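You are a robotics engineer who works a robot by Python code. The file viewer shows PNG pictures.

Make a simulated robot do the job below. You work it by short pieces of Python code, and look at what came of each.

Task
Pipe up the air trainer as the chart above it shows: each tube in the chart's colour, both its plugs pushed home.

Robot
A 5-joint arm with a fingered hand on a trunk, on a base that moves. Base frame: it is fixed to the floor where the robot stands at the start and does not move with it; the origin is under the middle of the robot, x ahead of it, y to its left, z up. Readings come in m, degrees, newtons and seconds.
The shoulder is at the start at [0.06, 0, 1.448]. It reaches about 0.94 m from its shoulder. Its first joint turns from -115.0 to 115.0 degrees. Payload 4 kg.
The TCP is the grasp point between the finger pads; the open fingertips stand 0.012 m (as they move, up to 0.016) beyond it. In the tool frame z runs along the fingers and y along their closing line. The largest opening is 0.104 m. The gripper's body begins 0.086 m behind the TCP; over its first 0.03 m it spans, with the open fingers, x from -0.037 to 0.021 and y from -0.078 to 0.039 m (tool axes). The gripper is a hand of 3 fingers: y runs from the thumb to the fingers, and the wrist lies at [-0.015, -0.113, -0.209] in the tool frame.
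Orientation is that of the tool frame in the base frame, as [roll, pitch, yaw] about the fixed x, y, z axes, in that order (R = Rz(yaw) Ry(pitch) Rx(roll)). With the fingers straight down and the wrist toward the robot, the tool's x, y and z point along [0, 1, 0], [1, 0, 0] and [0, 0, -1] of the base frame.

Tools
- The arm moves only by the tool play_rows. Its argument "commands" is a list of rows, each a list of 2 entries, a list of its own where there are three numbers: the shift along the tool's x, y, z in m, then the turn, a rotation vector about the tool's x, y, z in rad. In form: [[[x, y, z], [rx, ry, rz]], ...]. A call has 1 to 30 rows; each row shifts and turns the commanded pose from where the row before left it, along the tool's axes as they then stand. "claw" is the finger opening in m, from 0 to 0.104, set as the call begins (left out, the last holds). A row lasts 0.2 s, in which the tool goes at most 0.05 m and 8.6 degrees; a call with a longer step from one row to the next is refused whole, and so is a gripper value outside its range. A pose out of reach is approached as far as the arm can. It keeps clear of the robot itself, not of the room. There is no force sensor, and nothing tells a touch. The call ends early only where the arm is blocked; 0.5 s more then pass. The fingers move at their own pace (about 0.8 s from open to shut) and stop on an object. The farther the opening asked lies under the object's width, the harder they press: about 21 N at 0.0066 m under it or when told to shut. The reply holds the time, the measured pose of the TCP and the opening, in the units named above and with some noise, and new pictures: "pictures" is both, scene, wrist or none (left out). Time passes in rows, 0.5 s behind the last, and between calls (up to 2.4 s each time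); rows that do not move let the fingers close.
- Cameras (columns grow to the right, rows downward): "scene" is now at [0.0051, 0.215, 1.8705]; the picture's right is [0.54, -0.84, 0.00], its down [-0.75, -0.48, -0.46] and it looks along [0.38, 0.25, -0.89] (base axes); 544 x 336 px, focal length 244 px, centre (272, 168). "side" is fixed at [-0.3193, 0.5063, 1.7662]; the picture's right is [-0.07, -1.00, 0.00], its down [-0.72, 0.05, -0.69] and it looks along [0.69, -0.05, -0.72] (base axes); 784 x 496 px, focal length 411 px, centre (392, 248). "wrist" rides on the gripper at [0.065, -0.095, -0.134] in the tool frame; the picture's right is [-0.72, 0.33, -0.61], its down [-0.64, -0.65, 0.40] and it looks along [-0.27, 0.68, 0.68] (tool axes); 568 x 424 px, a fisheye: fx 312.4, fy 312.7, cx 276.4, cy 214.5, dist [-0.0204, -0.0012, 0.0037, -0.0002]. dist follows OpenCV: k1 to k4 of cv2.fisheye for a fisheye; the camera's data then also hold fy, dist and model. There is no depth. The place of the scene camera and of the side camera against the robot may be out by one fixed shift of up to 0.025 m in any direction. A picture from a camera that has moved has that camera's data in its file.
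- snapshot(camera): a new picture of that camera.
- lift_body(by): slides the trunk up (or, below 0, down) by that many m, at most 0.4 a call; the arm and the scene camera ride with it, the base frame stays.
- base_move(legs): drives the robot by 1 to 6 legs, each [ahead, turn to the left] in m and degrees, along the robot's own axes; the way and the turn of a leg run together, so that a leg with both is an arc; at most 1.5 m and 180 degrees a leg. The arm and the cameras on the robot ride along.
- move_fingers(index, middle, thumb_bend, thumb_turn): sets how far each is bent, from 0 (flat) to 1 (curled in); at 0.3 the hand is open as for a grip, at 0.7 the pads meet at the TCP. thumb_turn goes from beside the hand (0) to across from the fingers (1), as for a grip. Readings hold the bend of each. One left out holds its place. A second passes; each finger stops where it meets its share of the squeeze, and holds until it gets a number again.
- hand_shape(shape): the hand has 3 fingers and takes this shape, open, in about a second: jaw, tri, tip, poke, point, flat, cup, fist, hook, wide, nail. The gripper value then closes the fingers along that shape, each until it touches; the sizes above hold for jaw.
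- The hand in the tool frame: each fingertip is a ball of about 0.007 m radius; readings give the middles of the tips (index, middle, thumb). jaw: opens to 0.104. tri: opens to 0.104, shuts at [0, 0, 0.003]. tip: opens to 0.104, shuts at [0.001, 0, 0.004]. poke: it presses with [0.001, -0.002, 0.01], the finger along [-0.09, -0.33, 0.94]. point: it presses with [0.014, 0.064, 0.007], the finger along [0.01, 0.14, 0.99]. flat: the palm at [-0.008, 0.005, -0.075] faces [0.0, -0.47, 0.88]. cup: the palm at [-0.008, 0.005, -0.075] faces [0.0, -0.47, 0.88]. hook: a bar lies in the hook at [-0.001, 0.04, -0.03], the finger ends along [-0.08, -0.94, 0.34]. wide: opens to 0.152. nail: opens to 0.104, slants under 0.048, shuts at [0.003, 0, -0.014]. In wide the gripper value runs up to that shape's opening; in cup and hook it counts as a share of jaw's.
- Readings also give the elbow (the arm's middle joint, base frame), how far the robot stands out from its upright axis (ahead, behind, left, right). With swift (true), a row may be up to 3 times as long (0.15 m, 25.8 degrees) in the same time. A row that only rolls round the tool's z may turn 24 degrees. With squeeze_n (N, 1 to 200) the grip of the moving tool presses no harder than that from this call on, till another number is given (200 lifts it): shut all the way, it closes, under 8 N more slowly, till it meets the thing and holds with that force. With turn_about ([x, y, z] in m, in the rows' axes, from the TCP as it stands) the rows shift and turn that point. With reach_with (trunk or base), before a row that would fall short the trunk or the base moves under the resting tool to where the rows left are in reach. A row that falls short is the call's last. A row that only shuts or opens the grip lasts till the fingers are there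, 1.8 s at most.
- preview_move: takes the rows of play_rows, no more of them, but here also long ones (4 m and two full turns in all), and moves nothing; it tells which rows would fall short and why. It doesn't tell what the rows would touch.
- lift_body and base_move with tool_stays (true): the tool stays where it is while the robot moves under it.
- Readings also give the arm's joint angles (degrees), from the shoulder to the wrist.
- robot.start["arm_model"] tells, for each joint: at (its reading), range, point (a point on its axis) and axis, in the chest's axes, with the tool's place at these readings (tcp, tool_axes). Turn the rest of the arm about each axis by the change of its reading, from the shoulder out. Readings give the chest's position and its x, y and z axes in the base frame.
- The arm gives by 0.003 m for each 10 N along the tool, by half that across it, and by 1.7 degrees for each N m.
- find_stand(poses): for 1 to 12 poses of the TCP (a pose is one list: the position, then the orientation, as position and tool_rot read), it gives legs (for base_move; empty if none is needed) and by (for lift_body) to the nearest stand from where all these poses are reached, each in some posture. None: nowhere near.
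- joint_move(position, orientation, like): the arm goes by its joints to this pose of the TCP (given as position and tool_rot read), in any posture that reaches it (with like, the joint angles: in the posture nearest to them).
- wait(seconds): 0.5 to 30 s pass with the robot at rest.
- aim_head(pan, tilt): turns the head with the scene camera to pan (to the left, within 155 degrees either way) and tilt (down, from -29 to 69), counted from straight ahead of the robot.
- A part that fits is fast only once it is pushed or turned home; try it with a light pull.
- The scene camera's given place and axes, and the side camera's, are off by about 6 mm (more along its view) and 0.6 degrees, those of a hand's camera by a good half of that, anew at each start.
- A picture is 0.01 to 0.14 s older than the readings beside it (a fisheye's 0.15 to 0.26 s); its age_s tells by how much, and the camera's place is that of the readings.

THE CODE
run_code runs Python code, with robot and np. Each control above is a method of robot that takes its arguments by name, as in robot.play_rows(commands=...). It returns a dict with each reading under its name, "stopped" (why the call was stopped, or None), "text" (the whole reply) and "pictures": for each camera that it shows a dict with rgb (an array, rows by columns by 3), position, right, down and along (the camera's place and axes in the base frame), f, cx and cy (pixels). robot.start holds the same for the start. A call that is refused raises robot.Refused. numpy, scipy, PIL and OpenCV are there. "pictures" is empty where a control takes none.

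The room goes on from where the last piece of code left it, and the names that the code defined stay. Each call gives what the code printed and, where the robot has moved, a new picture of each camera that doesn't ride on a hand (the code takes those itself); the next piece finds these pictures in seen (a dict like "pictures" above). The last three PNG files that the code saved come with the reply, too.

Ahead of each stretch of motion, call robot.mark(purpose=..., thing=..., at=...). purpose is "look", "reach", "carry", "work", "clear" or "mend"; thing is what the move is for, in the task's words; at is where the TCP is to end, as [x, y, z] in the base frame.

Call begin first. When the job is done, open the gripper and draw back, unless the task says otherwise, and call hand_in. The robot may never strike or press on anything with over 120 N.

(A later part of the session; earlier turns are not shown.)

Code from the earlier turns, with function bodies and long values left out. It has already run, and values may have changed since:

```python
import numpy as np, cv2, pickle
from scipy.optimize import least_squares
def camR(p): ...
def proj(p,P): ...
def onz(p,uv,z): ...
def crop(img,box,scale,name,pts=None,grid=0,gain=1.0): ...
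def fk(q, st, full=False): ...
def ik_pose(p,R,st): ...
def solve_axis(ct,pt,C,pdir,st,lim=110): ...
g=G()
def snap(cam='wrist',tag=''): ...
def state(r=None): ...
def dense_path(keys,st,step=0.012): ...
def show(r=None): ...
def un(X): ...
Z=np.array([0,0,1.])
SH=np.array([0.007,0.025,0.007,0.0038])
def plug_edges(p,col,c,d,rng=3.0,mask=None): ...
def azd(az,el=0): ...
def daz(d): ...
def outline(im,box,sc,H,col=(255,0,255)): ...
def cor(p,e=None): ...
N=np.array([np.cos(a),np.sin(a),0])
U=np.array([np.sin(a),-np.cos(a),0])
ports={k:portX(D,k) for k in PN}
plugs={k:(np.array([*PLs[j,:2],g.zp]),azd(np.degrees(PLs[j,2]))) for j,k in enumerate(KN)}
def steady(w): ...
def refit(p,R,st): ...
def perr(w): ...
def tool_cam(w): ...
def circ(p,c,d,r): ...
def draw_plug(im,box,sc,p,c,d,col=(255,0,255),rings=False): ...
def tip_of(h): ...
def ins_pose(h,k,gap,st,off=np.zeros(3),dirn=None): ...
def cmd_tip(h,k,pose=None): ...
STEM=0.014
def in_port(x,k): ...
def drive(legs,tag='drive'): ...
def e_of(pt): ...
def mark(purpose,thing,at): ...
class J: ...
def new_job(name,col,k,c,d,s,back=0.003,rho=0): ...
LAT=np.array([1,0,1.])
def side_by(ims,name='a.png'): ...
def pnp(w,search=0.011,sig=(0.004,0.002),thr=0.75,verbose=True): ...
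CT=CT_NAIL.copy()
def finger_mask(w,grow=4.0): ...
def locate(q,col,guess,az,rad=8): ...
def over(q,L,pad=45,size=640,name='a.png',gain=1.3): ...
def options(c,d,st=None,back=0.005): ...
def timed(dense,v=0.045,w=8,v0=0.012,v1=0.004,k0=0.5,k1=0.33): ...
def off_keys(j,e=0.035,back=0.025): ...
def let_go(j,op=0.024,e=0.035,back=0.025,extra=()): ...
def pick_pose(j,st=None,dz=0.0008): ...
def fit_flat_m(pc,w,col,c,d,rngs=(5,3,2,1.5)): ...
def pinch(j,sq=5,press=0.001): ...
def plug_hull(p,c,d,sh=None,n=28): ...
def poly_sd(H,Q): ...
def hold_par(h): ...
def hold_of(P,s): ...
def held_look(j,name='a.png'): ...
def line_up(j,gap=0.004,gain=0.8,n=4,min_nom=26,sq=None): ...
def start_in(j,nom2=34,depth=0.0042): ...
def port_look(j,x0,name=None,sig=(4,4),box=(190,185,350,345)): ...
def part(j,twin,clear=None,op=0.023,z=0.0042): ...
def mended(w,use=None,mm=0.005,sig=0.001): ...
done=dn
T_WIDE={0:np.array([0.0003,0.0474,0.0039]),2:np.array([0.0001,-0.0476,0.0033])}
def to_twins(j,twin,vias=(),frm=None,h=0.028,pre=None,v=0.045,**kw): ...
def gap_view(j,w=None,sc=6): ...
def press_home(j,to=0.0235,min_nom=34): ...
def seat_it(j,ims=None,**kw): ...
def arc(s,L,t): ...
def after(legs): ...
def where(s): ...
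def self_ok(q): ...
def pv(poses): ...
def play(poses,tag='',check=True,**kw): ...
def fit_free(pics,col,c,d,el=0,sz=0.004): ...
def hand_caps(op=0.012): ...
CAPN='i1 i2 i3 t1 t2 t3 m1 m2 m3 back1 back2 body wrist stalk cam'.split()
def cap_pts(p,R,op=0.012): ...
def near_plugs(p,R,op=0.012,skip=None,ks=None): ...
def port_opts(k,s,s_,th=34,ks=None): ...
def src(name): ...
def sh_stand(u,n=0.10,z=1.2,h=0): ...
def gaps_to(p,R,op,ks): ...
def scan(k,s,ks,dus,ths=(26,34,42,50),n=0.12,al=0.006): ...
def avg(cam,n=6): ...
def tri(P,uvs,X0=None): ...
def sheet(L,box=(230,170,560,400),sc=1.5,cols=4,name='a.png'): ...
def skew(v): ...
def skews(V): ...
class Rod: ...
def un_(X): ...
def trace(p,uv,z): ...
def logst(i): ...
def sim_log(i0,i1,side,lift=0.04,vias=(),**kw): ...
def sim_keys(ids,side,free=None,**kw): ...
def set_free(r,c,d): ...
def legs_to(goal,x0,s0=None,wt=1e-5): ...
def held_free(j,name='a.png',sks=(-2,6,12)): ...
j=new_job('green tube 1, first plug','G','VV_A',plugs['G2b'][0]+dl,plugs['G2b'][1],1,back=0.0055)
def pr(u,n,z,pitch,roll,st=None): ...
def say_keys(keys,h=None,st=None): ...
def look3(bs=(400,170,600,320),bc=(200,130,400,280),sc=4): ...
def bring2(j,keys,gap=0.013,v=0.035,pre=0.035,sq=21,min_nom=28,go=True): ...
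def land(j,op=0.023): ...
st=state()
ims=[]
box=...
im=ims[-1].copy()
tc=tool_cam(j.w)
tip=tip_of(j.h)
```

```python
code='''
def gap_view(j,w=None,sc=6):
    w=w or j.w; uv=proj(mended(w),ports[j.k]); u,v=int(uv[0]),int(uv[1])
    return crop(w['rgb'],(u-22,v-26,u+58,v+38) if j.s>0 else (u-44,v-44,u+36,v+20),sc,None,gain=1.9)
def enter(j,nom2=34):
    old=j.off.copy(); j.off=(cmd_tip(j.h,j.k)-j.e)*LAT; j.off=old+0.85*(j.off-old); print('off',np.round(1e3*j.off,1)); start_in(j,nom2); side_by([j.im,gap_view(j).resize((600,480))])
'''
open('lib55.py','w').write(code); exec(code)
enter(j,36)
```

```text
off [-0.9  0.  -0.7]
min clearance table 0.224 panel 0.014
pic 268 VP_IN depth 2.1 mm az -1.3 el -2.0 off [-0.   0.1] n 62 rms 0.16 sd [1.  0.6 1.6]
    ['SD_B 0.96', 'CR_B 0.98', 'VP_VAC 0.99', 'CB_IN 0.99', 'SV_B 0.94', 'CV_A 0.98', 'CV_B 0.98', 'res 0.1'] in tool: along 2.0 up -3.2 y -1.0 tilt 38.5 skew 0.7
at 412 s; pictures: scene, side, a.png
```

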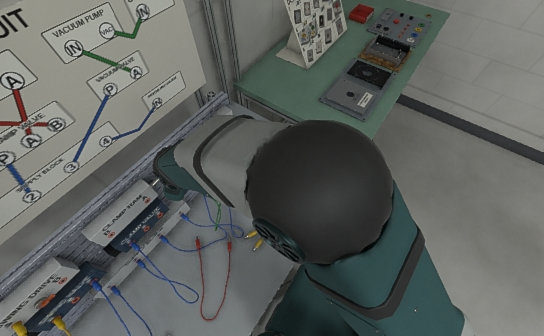

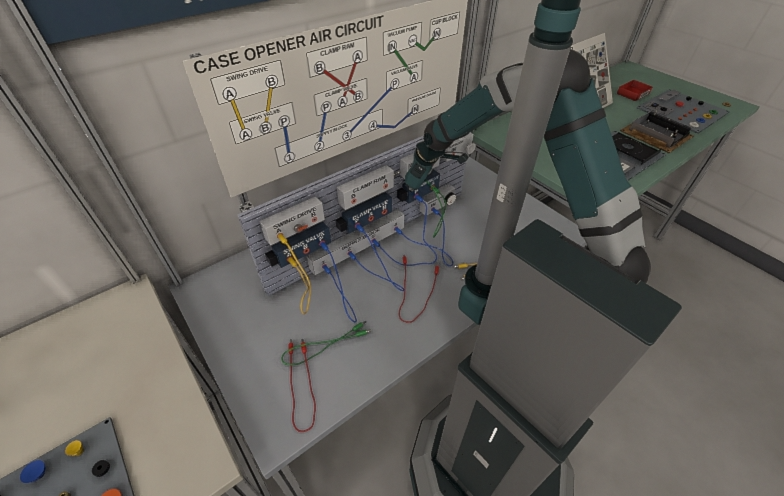

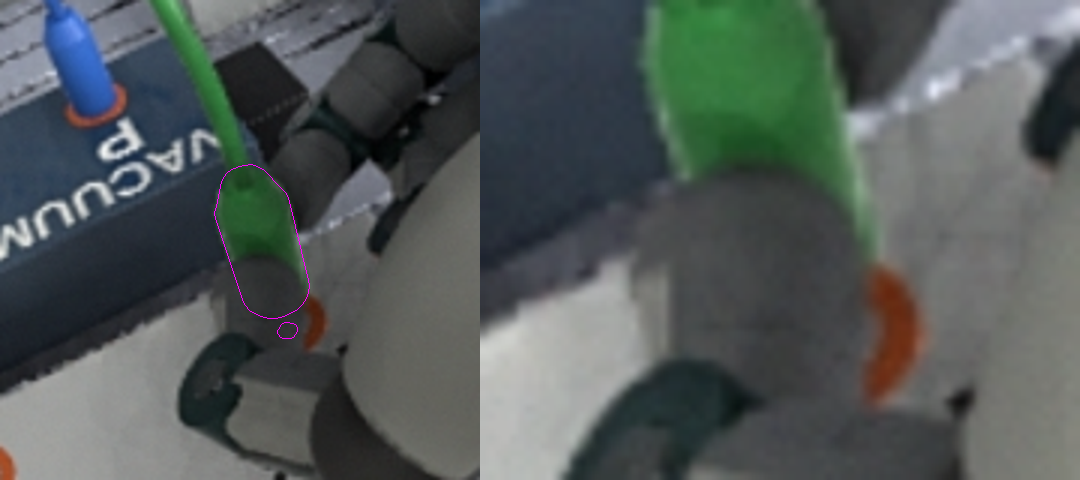

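```python
code='''
def fit_inport(w,col,k,x0=(0.013,0,0,0,0),mask=True,pc=None,sig=(8,8),verbose=True):
    """plug whose axis goes through port k; a pinched plug seen from behind also lies midway between the fingertips"""
    pc=pc or mended(w); x=np.array(x0,float); m=finger_mask(w) if mask else None; tc=tool_cam(w); Rt=camR(tc)@camR(pc).T
    rear=(Rt@N)[0]<0 and w['rd']['grip_width']<0.016
    def ypin(x):
        c,d=in_port(x,k); c=tc['position']+Rt@(c-pc['position']); d=Rt@d; return (c+d*((CT-c)@d))[1]/0.0004 if rear else 0
    for rng in(8,5,3,2,1.5):
        E=plug_edges(pc,col,*in_port(x,k),rng,m)
        if len(E)<10: print('plug not found'); return x,pc,E
        f=lambda x:np.r_[poly_sd(plug_hull(pc,*in_port(x,k)),E)/0.6,x[3:]/0.0005,(x[1]-x0[1])/sig[0],(x[2]-x0[2])/sig[1],ypin(x)]
        so=least_squares(f,x,x_scale=[1e-3,3,3,1e-3,1e-3],loss='soft_l1'); x=so.x
    if verbose: print('pic',w['id'],k,'depth %.1f mm az %.1f el %.1f off'%(x[0]*1e3,x[1],x[2]),np.round(x[3:]*1e3,1),'n',len(E),'rms %.2f'%(np.sqrt(np.mean(np.minimum(f(x)[:len(E)]*.6,1)**2))),'sd',np.round(np.sqrt(np.diag(np.linalg.inv(so.jac.T@so.jac)))[:3]*[1e3,1,1],1))
    return x,pc,E
'''
open('lib56.py','w').write(code); exec(code)
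hk=j.h; w=held_look(j); j.h=hk; show(); port_look(j,(0.004,0,0,0,0),sig=(8,8)); print(g.last['fingertips'])
```

```text
held: along 3.3 up -3.8 y 0.0 tilt 37.4 skew -0.4 n 64 rms 0.18 w 0.0074
   pic 269 tip-port mm [-0.3  3.4 -0.4] cmd [-0.2  4.2 -1.1] az -1.3 el -0.5 ['SD_B 0.95', 'CR_B 0.98', 'VP_VAC 0.99', 'CB_IN 0.99', 'SV_B 0.94', 'CV_A 0.97', 'CV_B 0.98', 'res 0.2'] true-read [ 0.8 -1.3  0.9]
t 412.2 tcp unz [0.0738 0.7467 1.0223] err mm (u,n,z) [-0.4 -0.2 -0.6] rot err [ 0.21 -0.17 -0.07] w 0.0074 q [ -84.4   33.8  102.6   15.3 -116. ] chest [  0.0904   0.1188 -52.8195   1.1987]
pic 270 VP_IN depth 3.1 mm az -1.6 el -0.3 off [-0.2 -0. ] n 65 rms 0.19 sd [0.6 0.6 1.4]
    ['SD_B 0.95', 'CR_B 0.99', 'VP_VAC 0.99', 'CB_IN 0.99', 'SV_B 0.94', 'CV_A 0.97', 'CV_B 0.98', 'res 0.1'] in tool: along 3.0 up -3.6 y -0.3 tilt 37.4 skew -0.7
[[0.0039, 0.0105, -0.0137], [-0.0094, -0.0018, -0.0581], [0.0029, -0.0141, -0.0156]]
at 412 s; pictures: a.png
```

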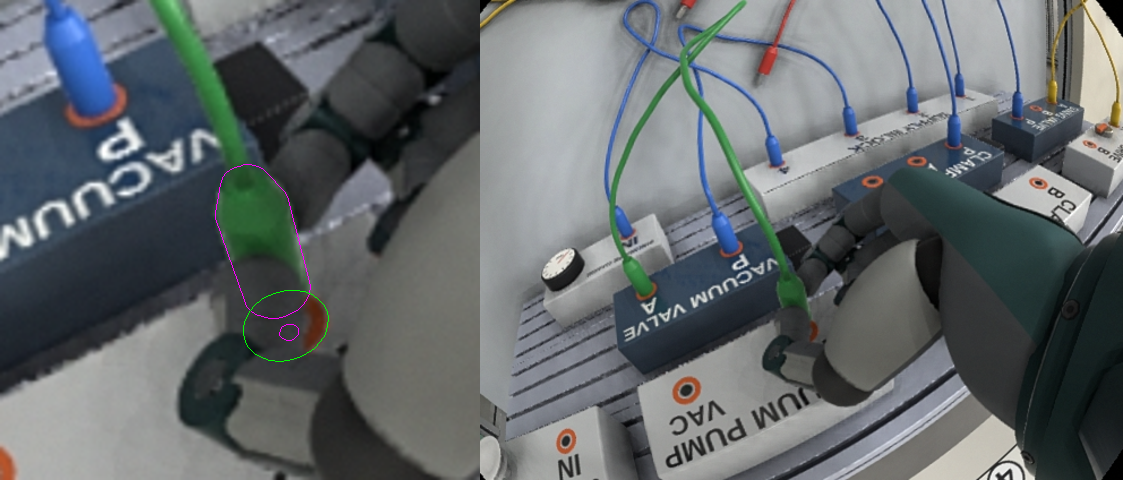

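```python
ok=seat_it(j,min_nom=36); print(ok,g.last['fingertips'])
```

```text
off [ 0.7  0.  -1.1]
   behind cmd 5.9 mm, w 0.0066
pic 271 VP_IN depth 13.6 mm az 1.3 el 0.3 off [ 0.3 -0.4] n 74 rms 0.20 sd [0.7 0.5 1.6]
    ['SD_B 0.94', 'CR_B 0.98', 'VP_VAC 0.99', 'CB_IN 0.99', 'SV_B 0.96', 'CV_A 0.98', 'CV_B 0.98', 'res 0.2'] in tool: along -0.7 up -4.9 y -0.7 tilt 36.3 skew 0.3
   ahead of cmd 3.4 mm, w 0.0048
pic 272 VP_IN depth 13.4 mm az 4.0 el 0.2 off [ 0.2 -0.2] n 69 rms 0.18 sd [0.8 0.5 1.9]
    ['SD_B 0.95', 'CR_B 0.99', 'VP_VAC 0.99', 'CB_IN 0.99', 'SV_B 0.95', 'CV_A 0.98', 'CV_B 0.98', 'res 0.2'] in tool: along 2.4 up -4.4 y -0.6 tilt 34.7 skew 2.4
HOME VP_IN
True [[0.0054, 0.009, -0.0128], [-0.0087, -0.003, -0.059], [0.0003, -0.0133, -0.0145]]
at 416 s; pictures: scene, side, a.png
```

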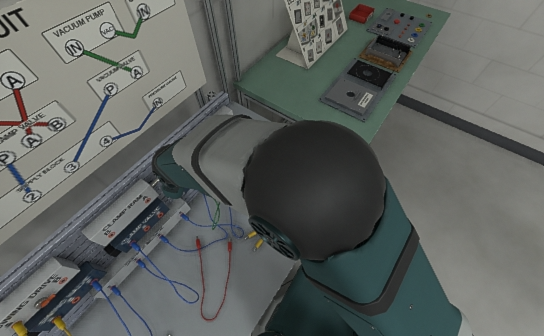

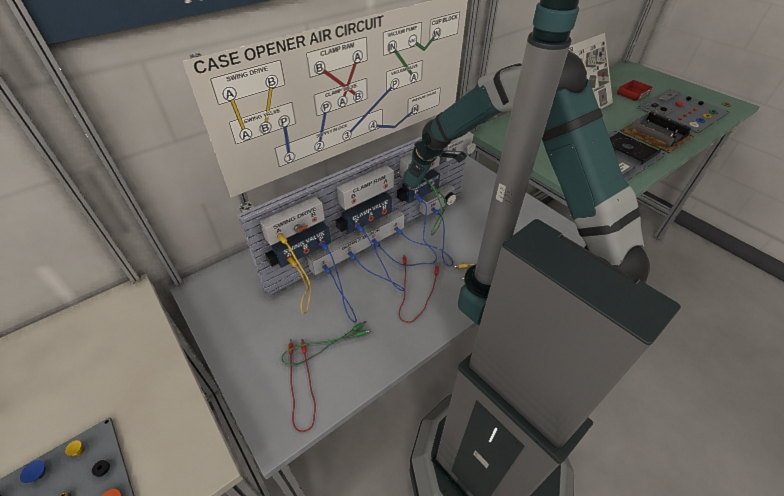

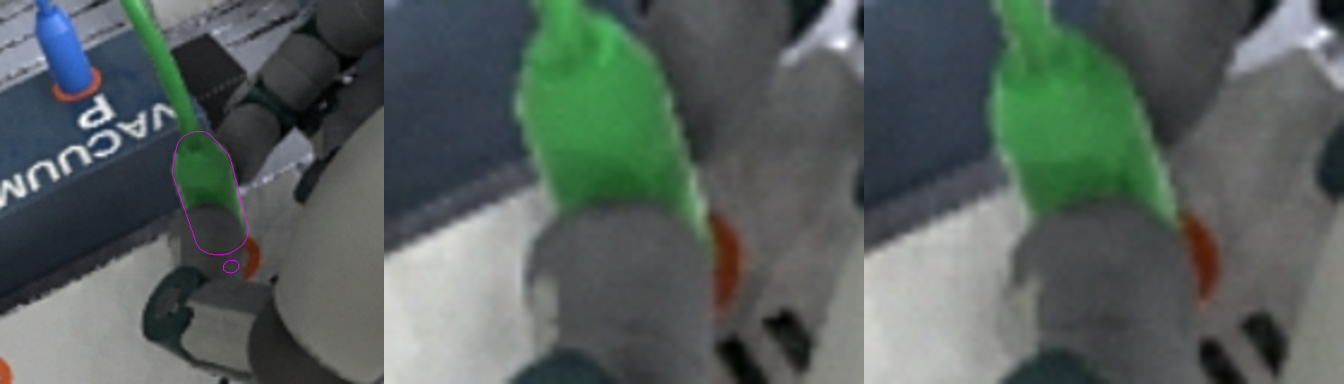

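```python
qs=avg('side'); Qs,_=pnp(qs,search=0.02,sig=(0.012,0.01),thr=0.5)
plugs['G1a']=locate(Qs,'G',(357,326),-88,rad=4); plugs['G1b']=locate(Qs,'G',(360.5,332.5),-112,rad=4); plugs['R1a']=locate(Qs,'R',(290,347),-25,rad=5); plugs['R1b']=locate(Qs,'R',(302.5,347),-25,rad=5)
over(Qs,[plugs[k] for k in('G1a','G1b','R1a','R1b')],pad=22,size=1100)
for u,n in ((-0.51,0.058),(-0.57,0.05),(-0.63,0.05),(-0.70,0.05)):
    s_=sh_stand(u,n,h=-80); print(u,where(s_))
    for nm in ('G1a','G1b'): print(' ',nm,end=''); options(*plugs[nm],s_)
    print()
for uv in ((235,485),(140,282),(268,476),(174,288)): print(uv,np.round(un(onz(Qs,np.array(uv,float),0.84 if uv[0] in(235,140) else 0.78)),3))
```

```text
side 273 6 ports; shift unz mm [ 1.6 -2.5  0.5] turn deg [-0.    0.01  0.01] res 0.03
   G [-0.2909  0.5564  0.7868] az -90.0 rms 0.20 n 31
   G [-0.2949  0.5314  0.7868] az -109.0 rms 0.23 n 31
   R [-0.4577  0.6145  0.7868] az -101.2 rms 0.41 n 21
   R [-0.4484  0.5788  0.7868] az -21.0 rms 0.38 n 30
-0.51 base [-0.569  0.048] heading -80 shoulder [-0.51   0.058]
  G1a  s -1 tilt 19.1 [-57.  63. 107. -31. -30.] [0.007 3.    0.145 4.   ]
  G1b  s -1 tilt 4.8 [-55.  61. 110. -29.  -8.] [0.007 3.    0.17  4.   ]

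-0.57 base [-0.629  0.04 ] heading -80 shoulder [-0.57  0.05]
  G1a  s -1 tilt 23.9 [-52.  65. 101. -29. -36.] [0.006 3.    0.145 4.   ]
  G1b  s -1 tilt 8.6 [-50.  63. 103. -24. -14.] [0.007 3.    0.17  4.   ]

-0.63 base [-0.689  0.04 ] heading -80 shoulder [-0.63  0.05]
  G1a  s -1 tilt 29.2 [-47.  68.  95. -29. -43.] [0.006 3.    0.145 4.   ]
  G1b  s -1 tilt 12.5 [-45.  65.  97. -21. -20.] [0.007 3.    0.169 4.   ]

-0.7 base [-0.759  0.04 ] heading -80 shoulder [-0.7   0.05]
  G1a  s -1 tilt 35.8 [-42.  71.  87. -28. -50.] [0.005 3.    0.145 4.   ]
  G1b  s -1 tilt 16.8 [-40.  69.  88. -16. -27.] [0.007 3.    0.168 4.   ]

(235, 485) [-0.713  0.367  0.84 ]
(140, 282) [-0.72   1.026  0.84 ]
(268, 476) [-0.657  0.365  0.78 ]
(174, 288) [-0.652  1.007  0.78 ]
at 416 s; pictures: a.png
```

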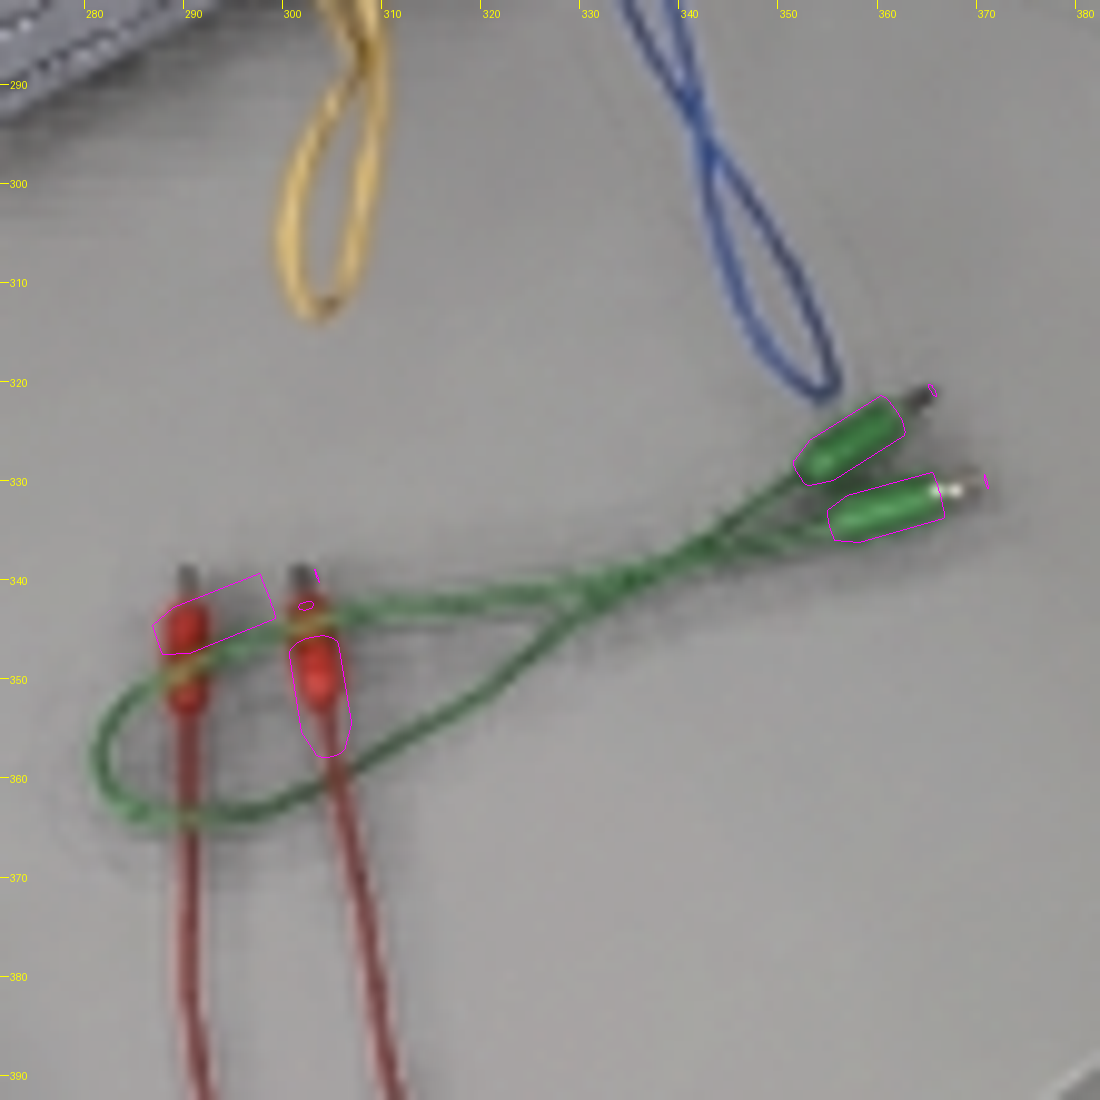

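```python
def scan(k,s,ks,dus,ths=(26,34,42,50),n=0.135,al=0.005):
    for du in dus:
        s_=sh_stand(un(ports[k])[0]+du,n); line='%s s%d du %.2f'%(k,s,du)
        for th in ths:
            h=hold_of([al,-0.003,0,th,0],s); L=solve_axis(tip_of(h),h[1],ports[k]+0.0145*N,N,s_)
            if not L: line+=' | %d --'%th; continue
            rho,p,R,q=L[0]; b=gaps_to(p,R,0.008,ks); line+=' | %d: rho %.0f q5 %.0f %s %.0f %s %.0f'%(th,rho,q[4],b[0][1],b[0][0]*1e3,b[1][1],b[1][0]*1e3)
        print(line)
D=list(done)
scan('VP_VAC',-1,D,(-0.4,-0.2,0,0.15,0.3,0.42),ths=(28,34,40,46))
scan('CB_IN',-1,D+['VP_VAC'],(-0.3,-0.15,0,0.15),ths=(28,34,40))
```

```text
VP_VAC s-1 du -0.40 | 28: rho -54 q5 -141 VP_IN/m3 -12 VP_IN/back1@47 -9 | 34: rho -60 q5 -147 VP_IN/back2 -15 VP_IN/back2@34 -13 | 40: rho -66 q5 -154 VP_IN/back2 -11 VP_IN/back2@40 -18 | 46: rho -72 q5 -161 VP_IN/back2 -2 VP_IN/back2@56 -17
VP_VAC s-1 du -0.20 | 28: rho -47 q5 -124 VP_IN/m3 -4 VP_IN/i3@45 -3 | 34: rho -50 q5 -129 VP_IN/m3 -6 VP_IN/back1@52 -5 | 40: rho -54 q5 -135 VP_IN/back2 -6 VP_IN/m3@42 -9 | 46: rho -58 q5 -141 VP_IN/back2 -4 VP_IN/back2@46 -13
VP_VAC s-1 du 0.00 | 28: rho -39 q5 -105 VP_IN/i3 3 VP_IN/i3@42 3 | 34: rho -41 q5 -109 VP_IN/m3 2 VP_IN/i3@50 2 | 40: rho -43 q5 -113 VP_IN/m3 1 VP_IN/i3@54 1 | 46: rho -45 q5 -118 VP_IN/m3 2 VP_IN/m3@47 0
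VP_VAC s-1 du 0.15 | 28: rho -34 q5 -90 VP_IN/i3 4 VP_IN/i3@39 6 | 34: rho -34 q5 -94 VP_IN/i3 6 VP_IN/i3@43 6 | 40: rho -34 q5 -97 VP_IN/m3 8 VP_IN/i3@50 6 | 46: rho -35 q5 -101 VP_IN/m3 8 VP_IN/i3@59 6
VP_VAC s-1 du 0.30 | 28: rho -28 q5 -77 VP_IN/i3 6 VP_IN/i3@36 9 | 34: rho -27 q5 -80 VP_IN/i3 7 VP_IN/i3@39 10 | 40: rho -26 q5 -83 VP_IN/i3 9 VP_IN/i3@42 11 | 46: rho -25 q5 -86 VP_IN/i3 10 VP_IN/i3@44 11
VP_VAC s-1 du 0.42 | 28: rho -23 q5 -68 VP_IN/i3 7 VP_IN/i3@33 12 | 34: rho -21 q5 -71 VP_IN/i3 9 VP_IN/i3@32 13 | 40: rho -19 q5 -73 VP_IN/i3 10 VP_IN/i3@33 13 | 46: rho -16 q5 -76 VP_IN/i3 10 VP_IN/i3@35 14
CB_IN s-1 du -0.30 | 28: rho -51 q5 -133 VP_VAC/back2 1 VP_VAC/back2@31 5 | 34: rho -55 q5 -138 VP_VAC/back2 -2 VP_VAC/back2@34 1 | 40: rho -60 q5 -144 VP_VAC/back2 -2 VP_VAC/back2@40 -1
CB_IN s-1 du -0.15 | 28: rho -45 q5 -119 VP_VAC/m3 7 VP_VAC/m3@31 12 | 34: rho -48 q5 -124 VP_VAC/back2 5 VP_VAC/back2@34 8 | 40: rho -51 q5 -129 VP_VAC/back2 4 VP_VAC/back2@40 5
CB_IN s-1 du 0.00 | 28: rho -39 q5 -105 VP_VAC/m3 13 VP_VAC/i3@45 16 | 34: rho -41 q5 -109 VP_VAC/back2 13 VP_VAC/m3@36 16 | 40: rho -43 q5 -113 VP_VAC/back2 12 VP_VAC/m3@42 14
CB_IN s-1 du 0.15 | 28: rho -34 q5 -90 VP_VAC/i3 19 VP_VAC/i3@42 21 | 34: rho -34 q5 -94 VP_VAC/m3 20 VP_VAC/i3@50 21 | 40: rho -34 q5 -97 VP_VAC/m3 20 VP_VAC/i3@54 21
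at 416 s; pictures: none, as the robot has not moved
```

```python
legs=legs_to(sh_stand(-0.62,0.035,h=-82),[[-0.3,25],[-0.33,-20]]); s1=after(legs)
jn=new_job('green tube 2, first plug','G','CB_IN',plugs['G1b'][0],azd(-93),-1,back=0.005); p,R,q=pick_pose(jn,s1); print(np.round(q),jn.th)
st=state(); hold=pr(0.30,0.53,1.05,135,-45); mid=pr(0.11,0.64,1.085,146,-100); say_keys(off_keys(j)+[mid,hold]); print(un(fk(ik_pose(*hold,st)[0],s1)[0]))
```

```text
[[-0.318, 11.4], [-0.324, -6.7]] base [-0.68   0.026] heading -82 shoulder [-0.62   0.035]
   [(-0.13, 0.13, -84.0), (-0.21, 0.12, -81.0), (-0.29, 0.11, -78.0), (-0.36, 0.09, -75.0), (-0.44, 0.07, -77.0), (-0.52, 0.05, -79.0), (-0.6, 0.04, -80.0), (-0.68, 0.03, -82.0)]
[-49.  66.  98. -28. -38.] 25.28022888377975
   [0.075 0.757 1.022] q [ -84.   35.  101.   16. -118.]
   [0.063 0.753 1.035] q [ -85.   33.  102.   17. -117.]
   [0.051 0.732 1.047] q [ -86.   29.  106.   16. -116.]
   [0.11  0.64  1.085] q [ -80.   13.  125.    8. -100.]
   [0.3  0.53 1.05] q [-51.  14. 134. -12. -45.]
[-0.3638  0.4427  1.0501]
at 416 s; pictures: none, as the robot has not moved
```

```python
legs=legs_to(sh_stand(-0.635,0.012,h=-85),[[-0.3,25],[-0.33,-20]])
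w=let_go(j,extra=[mid,hold])
mark('reach',jn.name,pick_pose(jn,after(legs))[0]); r=drive(legs); show()
w=steady(snap()); print(perr(w)); pc=mended(w,mm=0.014,sig=0.006); print(pc['seen'],np.round(1e3*un(pc['shift']),1))
im=crop(w['rgb'],(0,0,568,424),2,None,gain=1.3)
for k in('G1a','G1b'): draw_plug(im,(0,0,568,424),2,pc,*plugs[k])
im.save('a.png'); crop(j.w['rgb'],(0,0,568,424),1.6,None,gain=1.3).save('b.png')
```

```text
[[-0.329, 15.8], [-0.333, -14.1]] base [-0.695  0.007] heading -85 shoulder [-0.635  0.012]
   [(-0.13, 0.13, -83.0), (-0.21, 0.12, -79.0), (-0.29, 0.1, -75.0), (-0.37, 0.08, -71.0), (-0.45, 0.05, -74.0), (-0.53, 0.03, -78.0), (-0.61, 0.02, -81.0), (-0.7, 0.01, -85.0)]
let go 19 min clearance table 0.218 panel 0.005
base [-0.6903  0.0014] -84.7746820251233 shoulder [-0.6305  0.0069  1.1982] tcp [-0.355   0.4014  1.0506]
t 424.7 tcp unz [-0.3536  0.4014  1.0512] err mm (u,n,z) [ 1.5 -0.   0.6] rot err [ 0.06 -0.    0.  ] w 0.0256 q [-51.5  13.5 133.8 -12.4 -45. ] chest [ -0.3828   0.5744 -50.9787   1.1982]
pic 281 off cmd mm [0.4 0.  0.6] deg [-0.05  0.09 -0.01]
['res 0.0'] [ 0.7 -0.7  0.5]
at 425 s; pictures: scene, side, a.png, b.png
```

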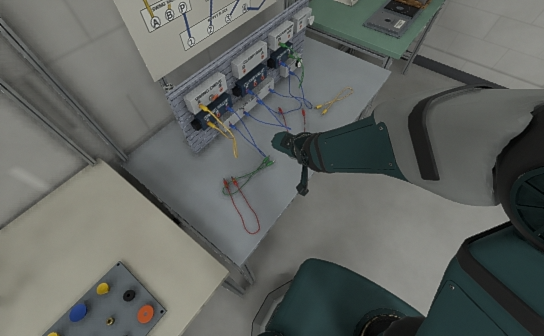

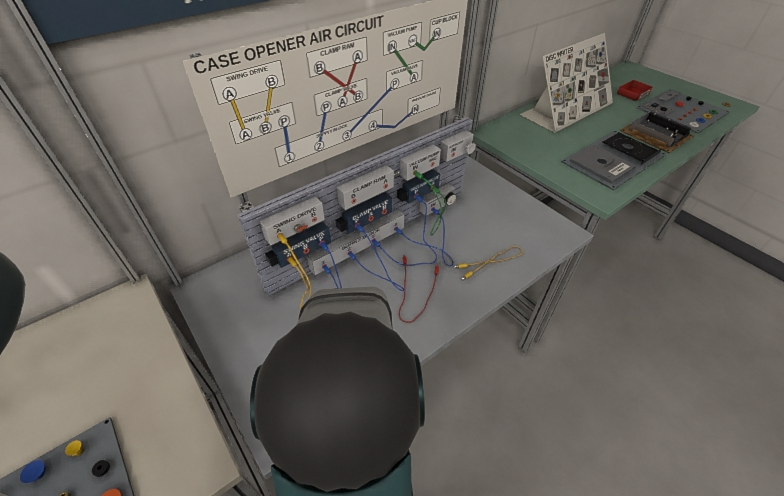

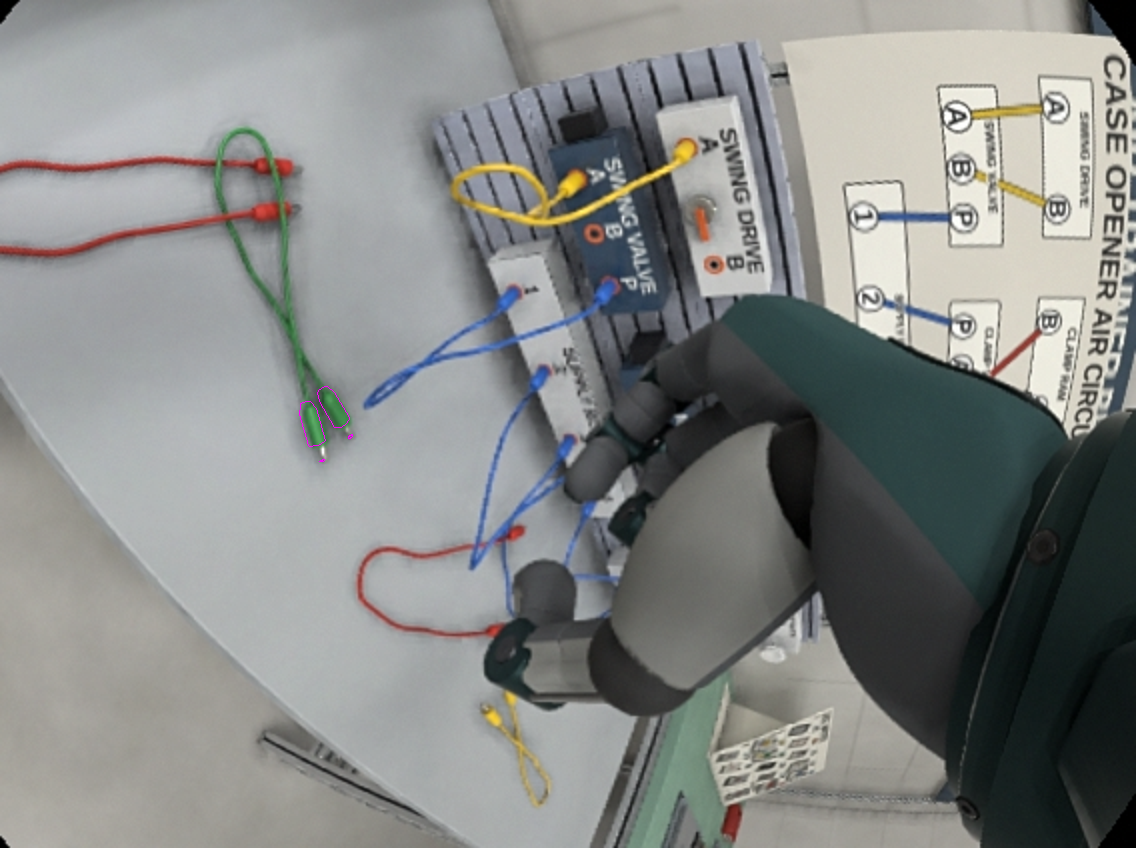

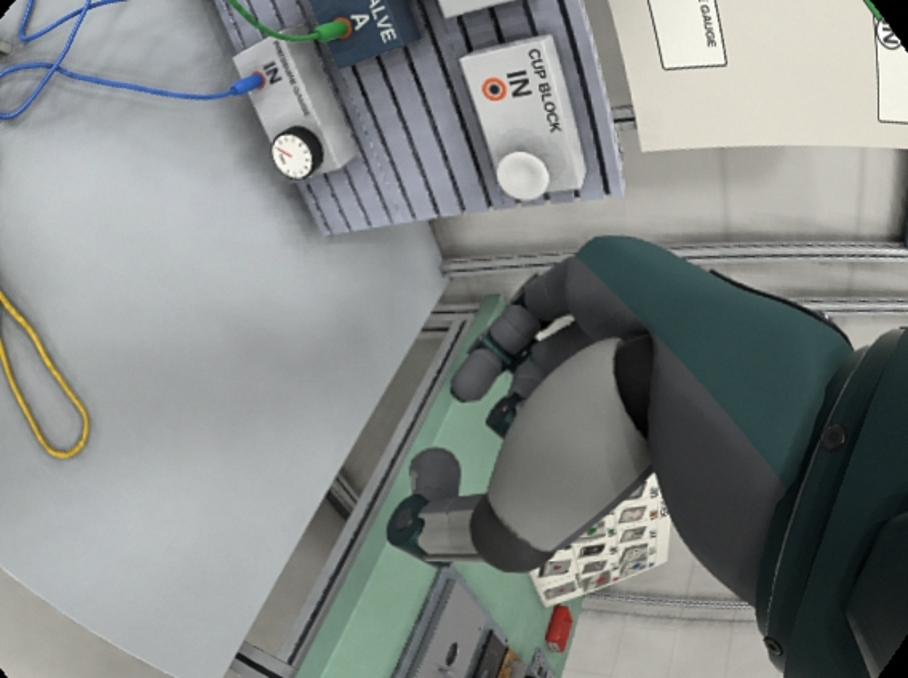

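```python
wa=steady(avg('wrist',4)); crop(wa['rgb'],(90,55,200,240),6,None,gain=1.4).save('a.png')
pc=mended(w)
for k in('G1a','G1b'):
    r_=fit_flat_m(pc,w,'G',*plugs[k]); print(k,un(r_[0]),'%.1f'%daz(r_[1]),len(r_[2]),'%.2f'%r_[3],np.round(1e3*un(r_[0]-plugs[k][0]),1))
print(src('gap_of')[1]); print(src('tip_pose')[1]); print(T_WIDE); print(src('ring_obs')[1])
```

```text
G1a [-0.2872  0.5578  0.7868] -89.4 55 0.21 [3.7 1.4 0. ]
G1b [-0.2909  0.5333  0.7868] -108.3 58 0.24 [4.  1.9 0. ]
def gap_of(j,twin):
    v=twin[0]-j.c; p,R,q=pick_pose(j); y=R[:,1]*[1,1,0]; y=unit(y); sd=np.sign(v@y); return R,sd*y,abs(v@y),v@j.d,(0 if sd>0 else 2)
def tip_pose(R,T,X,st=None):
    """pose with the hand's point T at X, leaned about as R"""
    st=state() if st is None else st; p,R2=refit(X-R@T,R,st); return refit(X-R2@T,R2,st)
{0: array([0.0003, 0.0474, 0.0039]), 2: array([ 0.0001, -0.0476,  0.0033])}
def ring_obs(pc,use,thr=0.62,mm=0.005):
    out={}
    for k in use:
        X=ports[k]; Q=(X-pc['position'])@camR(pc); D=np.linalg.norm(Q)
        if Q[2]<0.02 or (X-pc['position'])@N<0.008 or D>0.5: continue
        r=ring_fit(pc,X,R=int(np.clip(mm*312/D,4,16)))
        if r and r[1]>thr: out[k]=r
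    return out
at 425 s; pictures: a.png
```

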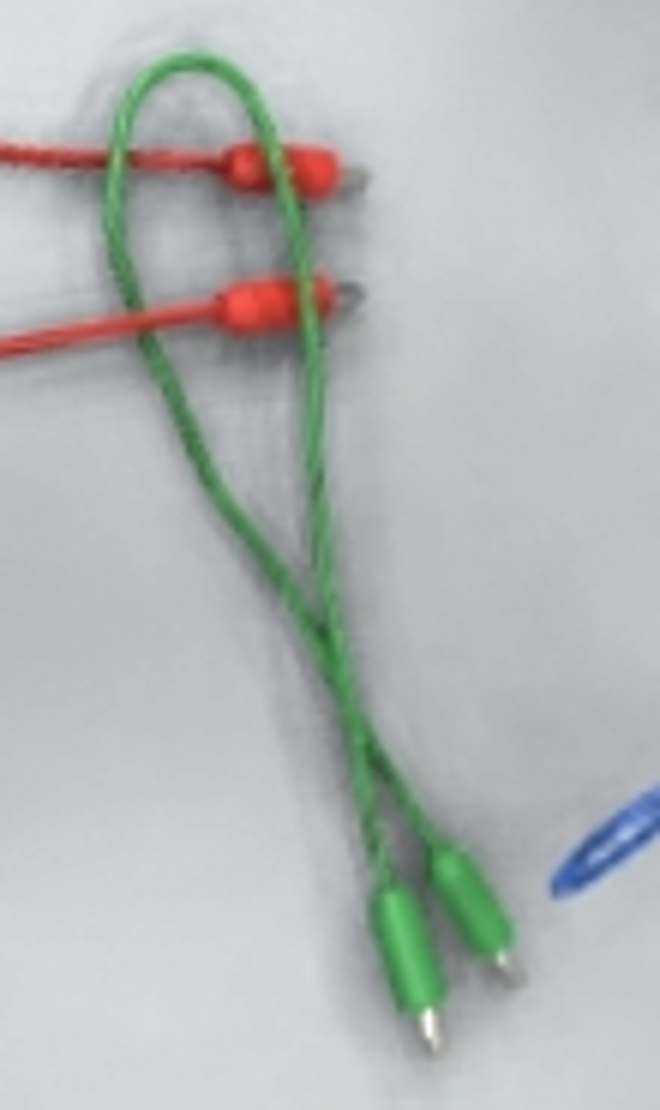

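```python
for k in('G1a','G1b'): plugs[k]=fit_flat_m(pc,w,'G',*plugs[k])[:2]
X,e=tri([Qs,pc],[np.array((354,321.5))-0.5,np.array((183,203.5))-0.5]); print('blue apex',un(X),e)
twin=plugs['G1a']; j=new_job('green tube 2, first plug','G','CB_IN',plugs['G1b'][0],azd(-94),-1,back=0.005)
w=to_twins(j,twin,pre=Z*0.04-N*0.015)
```

```text
blue apex [-0.3102  0.5339  0.8515] 1.8230228349087838
tilt 23.9 q [-51.  59. 102. -24. -38.] twin at 24.8 mm, along 2.0, by the index
10 min clearance table 0.048 panel 0.174
pic 286 off cmd mm [ 0.6 -1.3 -0.3] deg [-0.   -0.21  0.08] ['SD_B 0.99', 'CR_B 0.98', 'SV_B 0.98', 'res 0.1'] [-0.5 -0.7 -0.9]
twin [-0.2907  0.5571  0.7868] az -88.7 n 100 rms 0.32 moved [-3.6 -0.8  0. ]
at 427 s; pictures: scene, side, a.png
```

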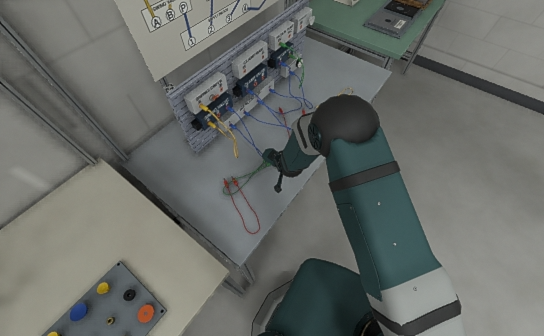

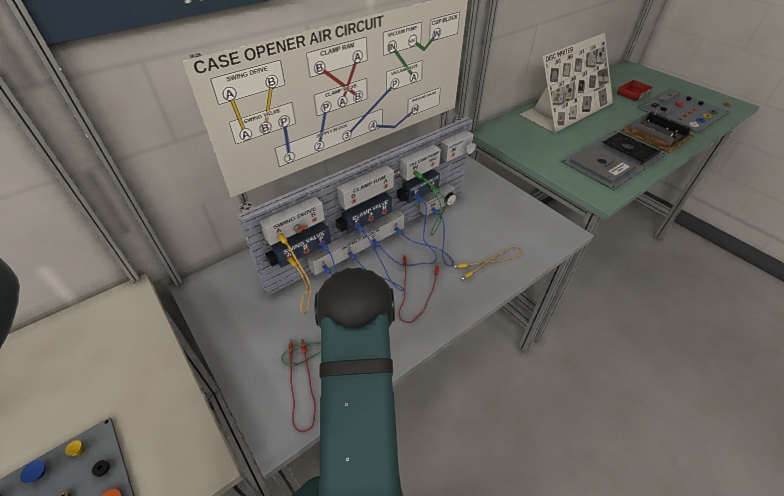

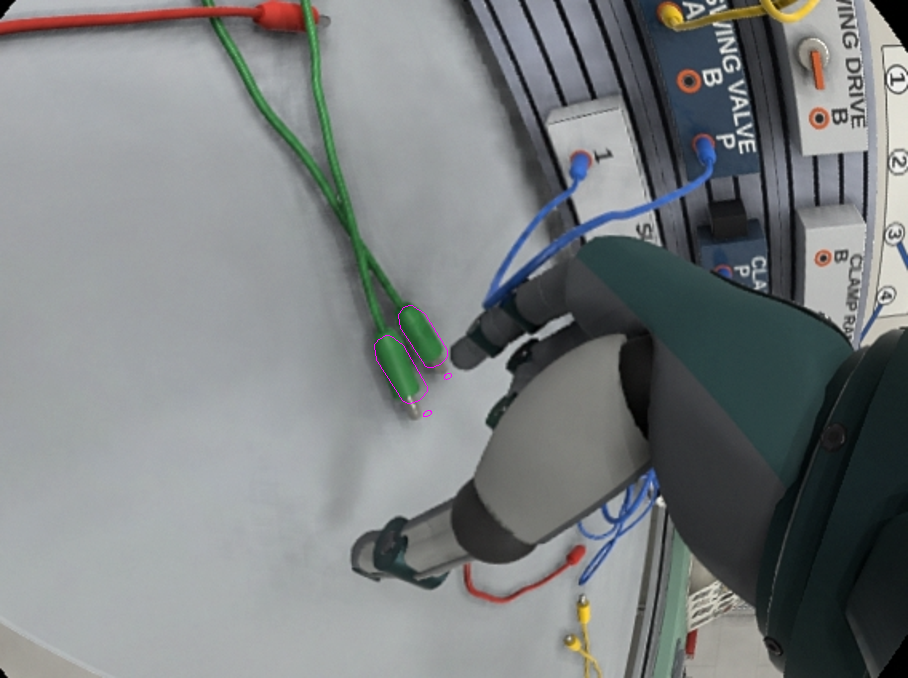

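```python
pc=mended(j.w); A=fit_flat_m(pc,j.w,'G',*twin); B=fit_flat_m(pc,j.w,'G',j.c-0.0035*U,azd(-108)); print(un(B[0]),daz(B[1]),len(B[2]),B[3],1e3*un(B[0]-j.c))
sh=(pc['position']-cor(j.w)['position'])*[1,1,0]; print(1e3*un(sh))
twin=(A[0]-sh,A[1]); j.c=B[0]-sh+0.001*N
w=part(j,twin,clear=0.052)
```

```text
[-0.2946  0.5327  0.7868] -107.1950480879341 115 0.34202169087817974 [-3.6548 -0.5904  0.    ]
[-0.5223 -0.7423 -0.    ]
part 6
6
pic 287 off cmd mm [-0.3  0.3  0.9] deg [ 0.04  0.   -0.09]
ports ['SD_B 0.99', 'CR_B 0.98', 'SV_B 0.98', 'res 0.1'] true-read mm [-0.7 -1.1  0.1]
plug [-0.2945  0.5332  0.7868] az -108.7 n 107 rms 0.27 moved [-0.5 -1.2  0. ]
in tool: along 5.5 up -1.8 y -0.4 tilt 23.5 skew -14.6
at 432 s; pictures: scene, side, a.png
```

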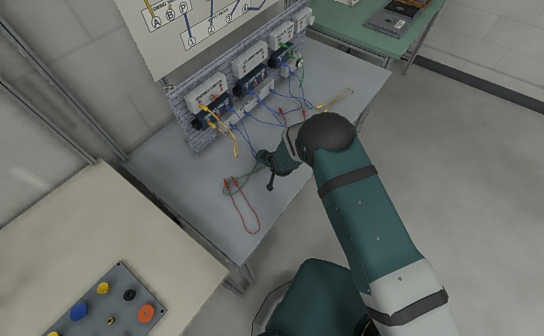

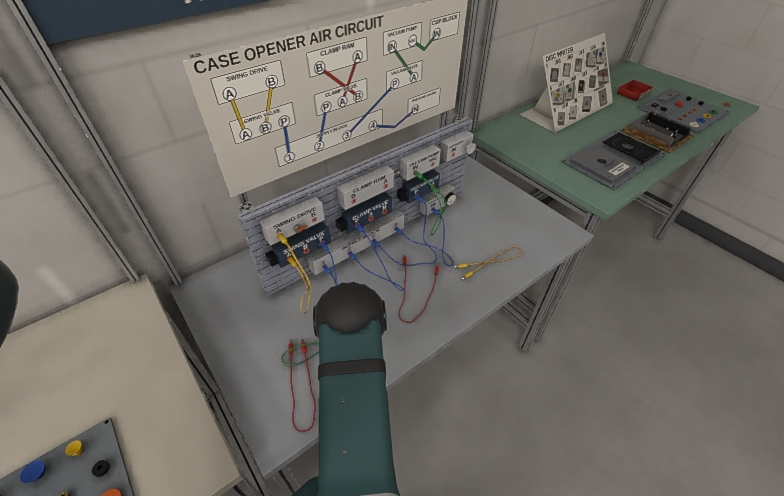

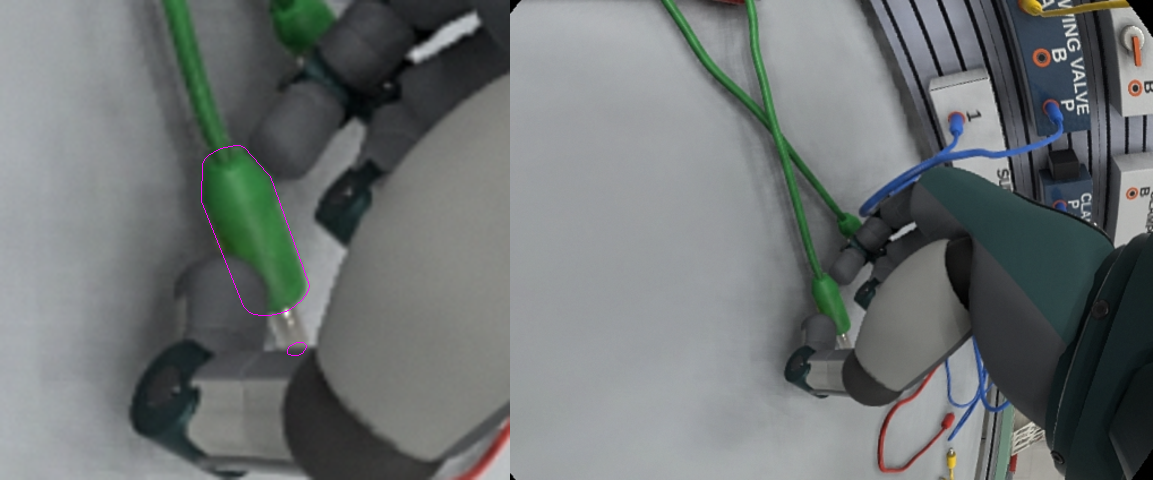

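```python
pinch(j); j.h=hold_of([0.005,-0.003,0,22,-3],-1); st=state()
for pit in (140,125,110,95,80):
    line='pitch %d'%pit
    for roll in (-60,-90,-120,-150):
        p,R=pr(-0.33,0.45,1.2,pit,roll); d=R@j.h[1]; e=R@e_of(j.h[1]); line+=' | roll %d: eZ %.2f az %.0f el %.0f yZ %.2f'%(roll,e[2],daz(d),np.degrees(np.arcsin(d[2])),R[2,1])
    print(line)
h_=held_free(j,sks=(0,-6,-12))
```

```text
eased 0.0 mm, closed to 0.01
pitch 140 | roll -60: eZ 0.96 az -77 el 13 yZ -0.20 | roll -90: eZ 0.81 az -47 el 23 yZ -0.46 | roll -120: eZ 0.60 az -15 el 23 yZ -0.72 | roll -150: eZ 0.38 az 13 el 14 yZ -0.91
pitch 125 | roll -60: eZ 0.92 az -81 el 23 yZ -0.02 | roll -90: eZ 0.73 az -50 el 37 yZ -0.35 | roll -120: eZ 0.46 az -13 el 38 yZ -0.67 | roll -150: eZ 0.18 az 16 el 25 yZ -0.91
pitch 110 | roll -60: eZ 0.82 az -87 el 32 yZ 0.17 | roll -90: eZ 0.61 az -56 el 51 yZ -0.21 | roll -120: eZ 0.30 az -8 el 52 yZ -0.58 | roll -150: eZ -0.02 az 23 el 34 yZ -0.86
pitch 95 | roll -60: eZ 0.67 az -97 el 40 yZ 0.35 | roll -90: eZ 0.44 az -68 el 64 yZ -0.05 | roll -120: eZ 0.11 az 4 el 65 yZ -0.45 | roll -150: eZ -0.23 az 33 el 42 yZ -0.74
pitch 80 | roll -60: eZ 0.47 az -110 el 45 yZ 0.50 | roll -90: eZ 0.24 az -99 el 73 yZ 0.10 | roll -120: eZ -0.08 az 37 el 75 yZ -0.29 | roll -150: eZ -0.42 az 47 el 47 yZ -0.58
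held: along 6.2 up -1.9 y 0.5 tilt 24.1 skew -5.9 n 86 rms 0.15 w 0.0100
at 434 s; pictures: scene, side, a.png
```

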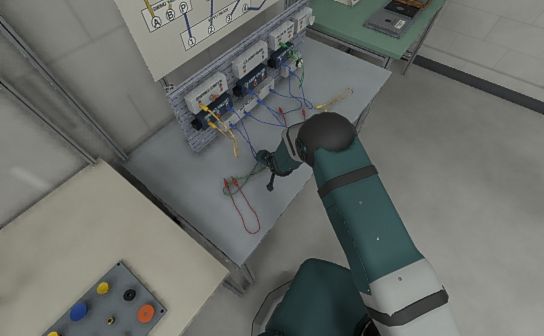

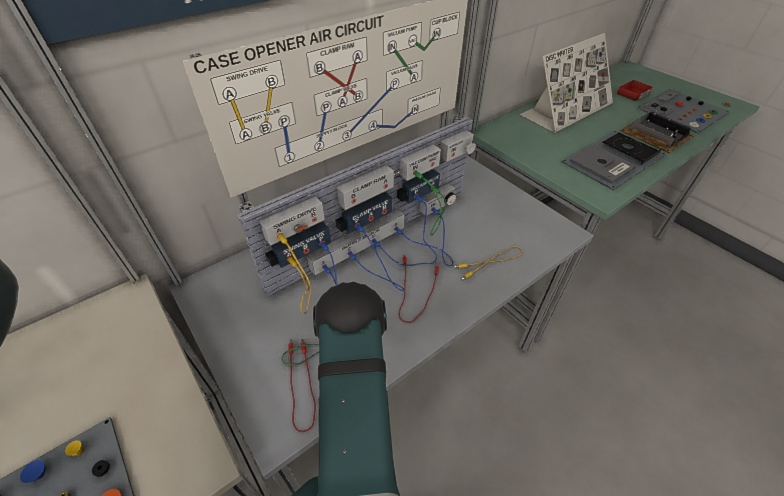

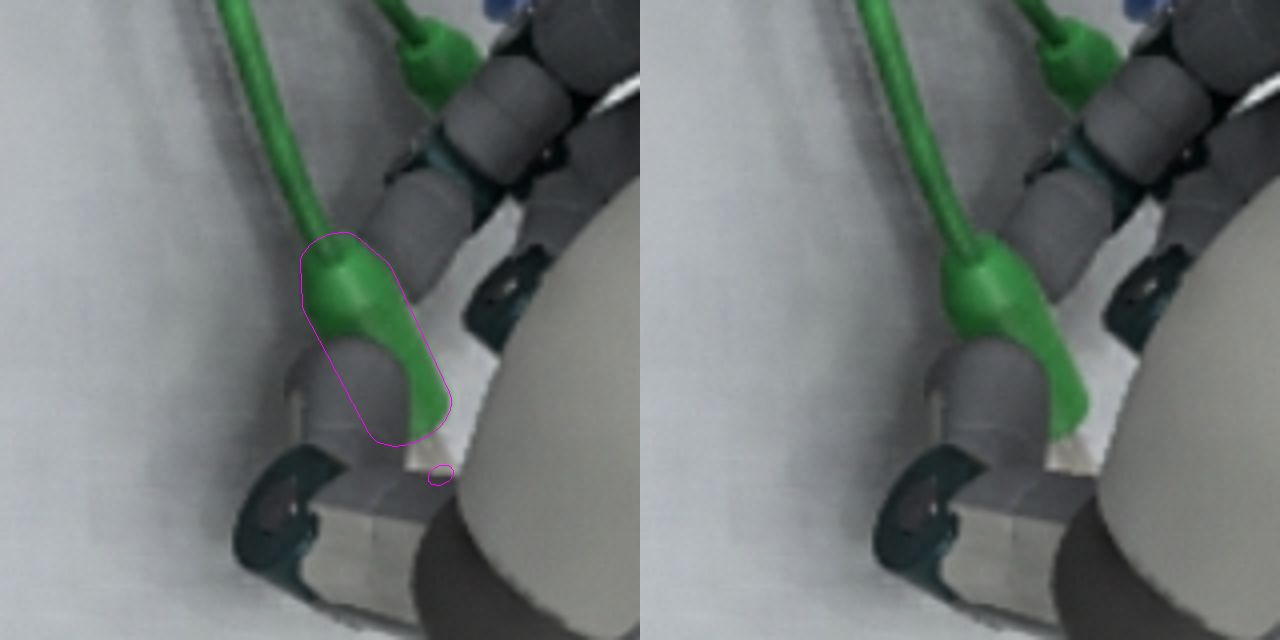

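```python
j.h=hold_of([*hold_par(h_)[:4],-2],-1); st=state()
keys=[g.cmd,refit(g.cmd[0]+Z*0.03-N*0.012,g.cmd[1],st),pr(-0.32,0.47,0.90,134,-55),pr(-0.39,0.465,1.05,120,-95),pr(-0.46,0.485,1.17,108,-120),pr(-0.45,0.50,1.27,100,-128)]
say_keys(keys,j.h); poses=timed(dense_path(keys,st,0.005),v=0.035,v0=0.007,v1=0.012); print(len(poses),pv(poses))
mark('carry',j.name+' to '+j.k,ports[j.k]-0.03*N)
play(poses+[poses[-1]],'lift green',claw=0.0,squeeze_n=21,pictures='none'); show()
qs,qc,w=look3(bs=(240,280,440,430),bc=(180,120,340,240))
```

```text
[-0.291  0.534  0.775] q [-53.  68.  90. -22. -36.] az -96 el -1
   [-0.291  0.522  0.805] q [-52.  63.  96. -22. -36.] az -96 el -0
   [-0.32  0.47  0.9 ] q [-53.  45. 117. -28. -55.] az -82 el 12
   [-0.39   0.465  1.05 ] q [-61.  22. 138. -40. -95.] az -38 el 41
   [-0.46   0.485  1.17 ] q [ -69.    7.  145.  -43. -120.] az 6 el 52
   [-0.45  0.5   1.27] q [ -69.   -2.  140.  -38. -128.] az 21 el 55
20 []
t 438.3 tcp unz [-0.4515  0.5004  1.2696] err mm (u,n,z) [-1.5  0.4 -0.4] rot err [ 0.3  -0.08 -0.12] w 0.007 q [ -68.7   -2.2  140.3  -38.3 -127.8] chest [ -0.3818   0.574  -50.9178   1.1982]
at 440 s; pictures: scene, side, a.png, b.png
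```

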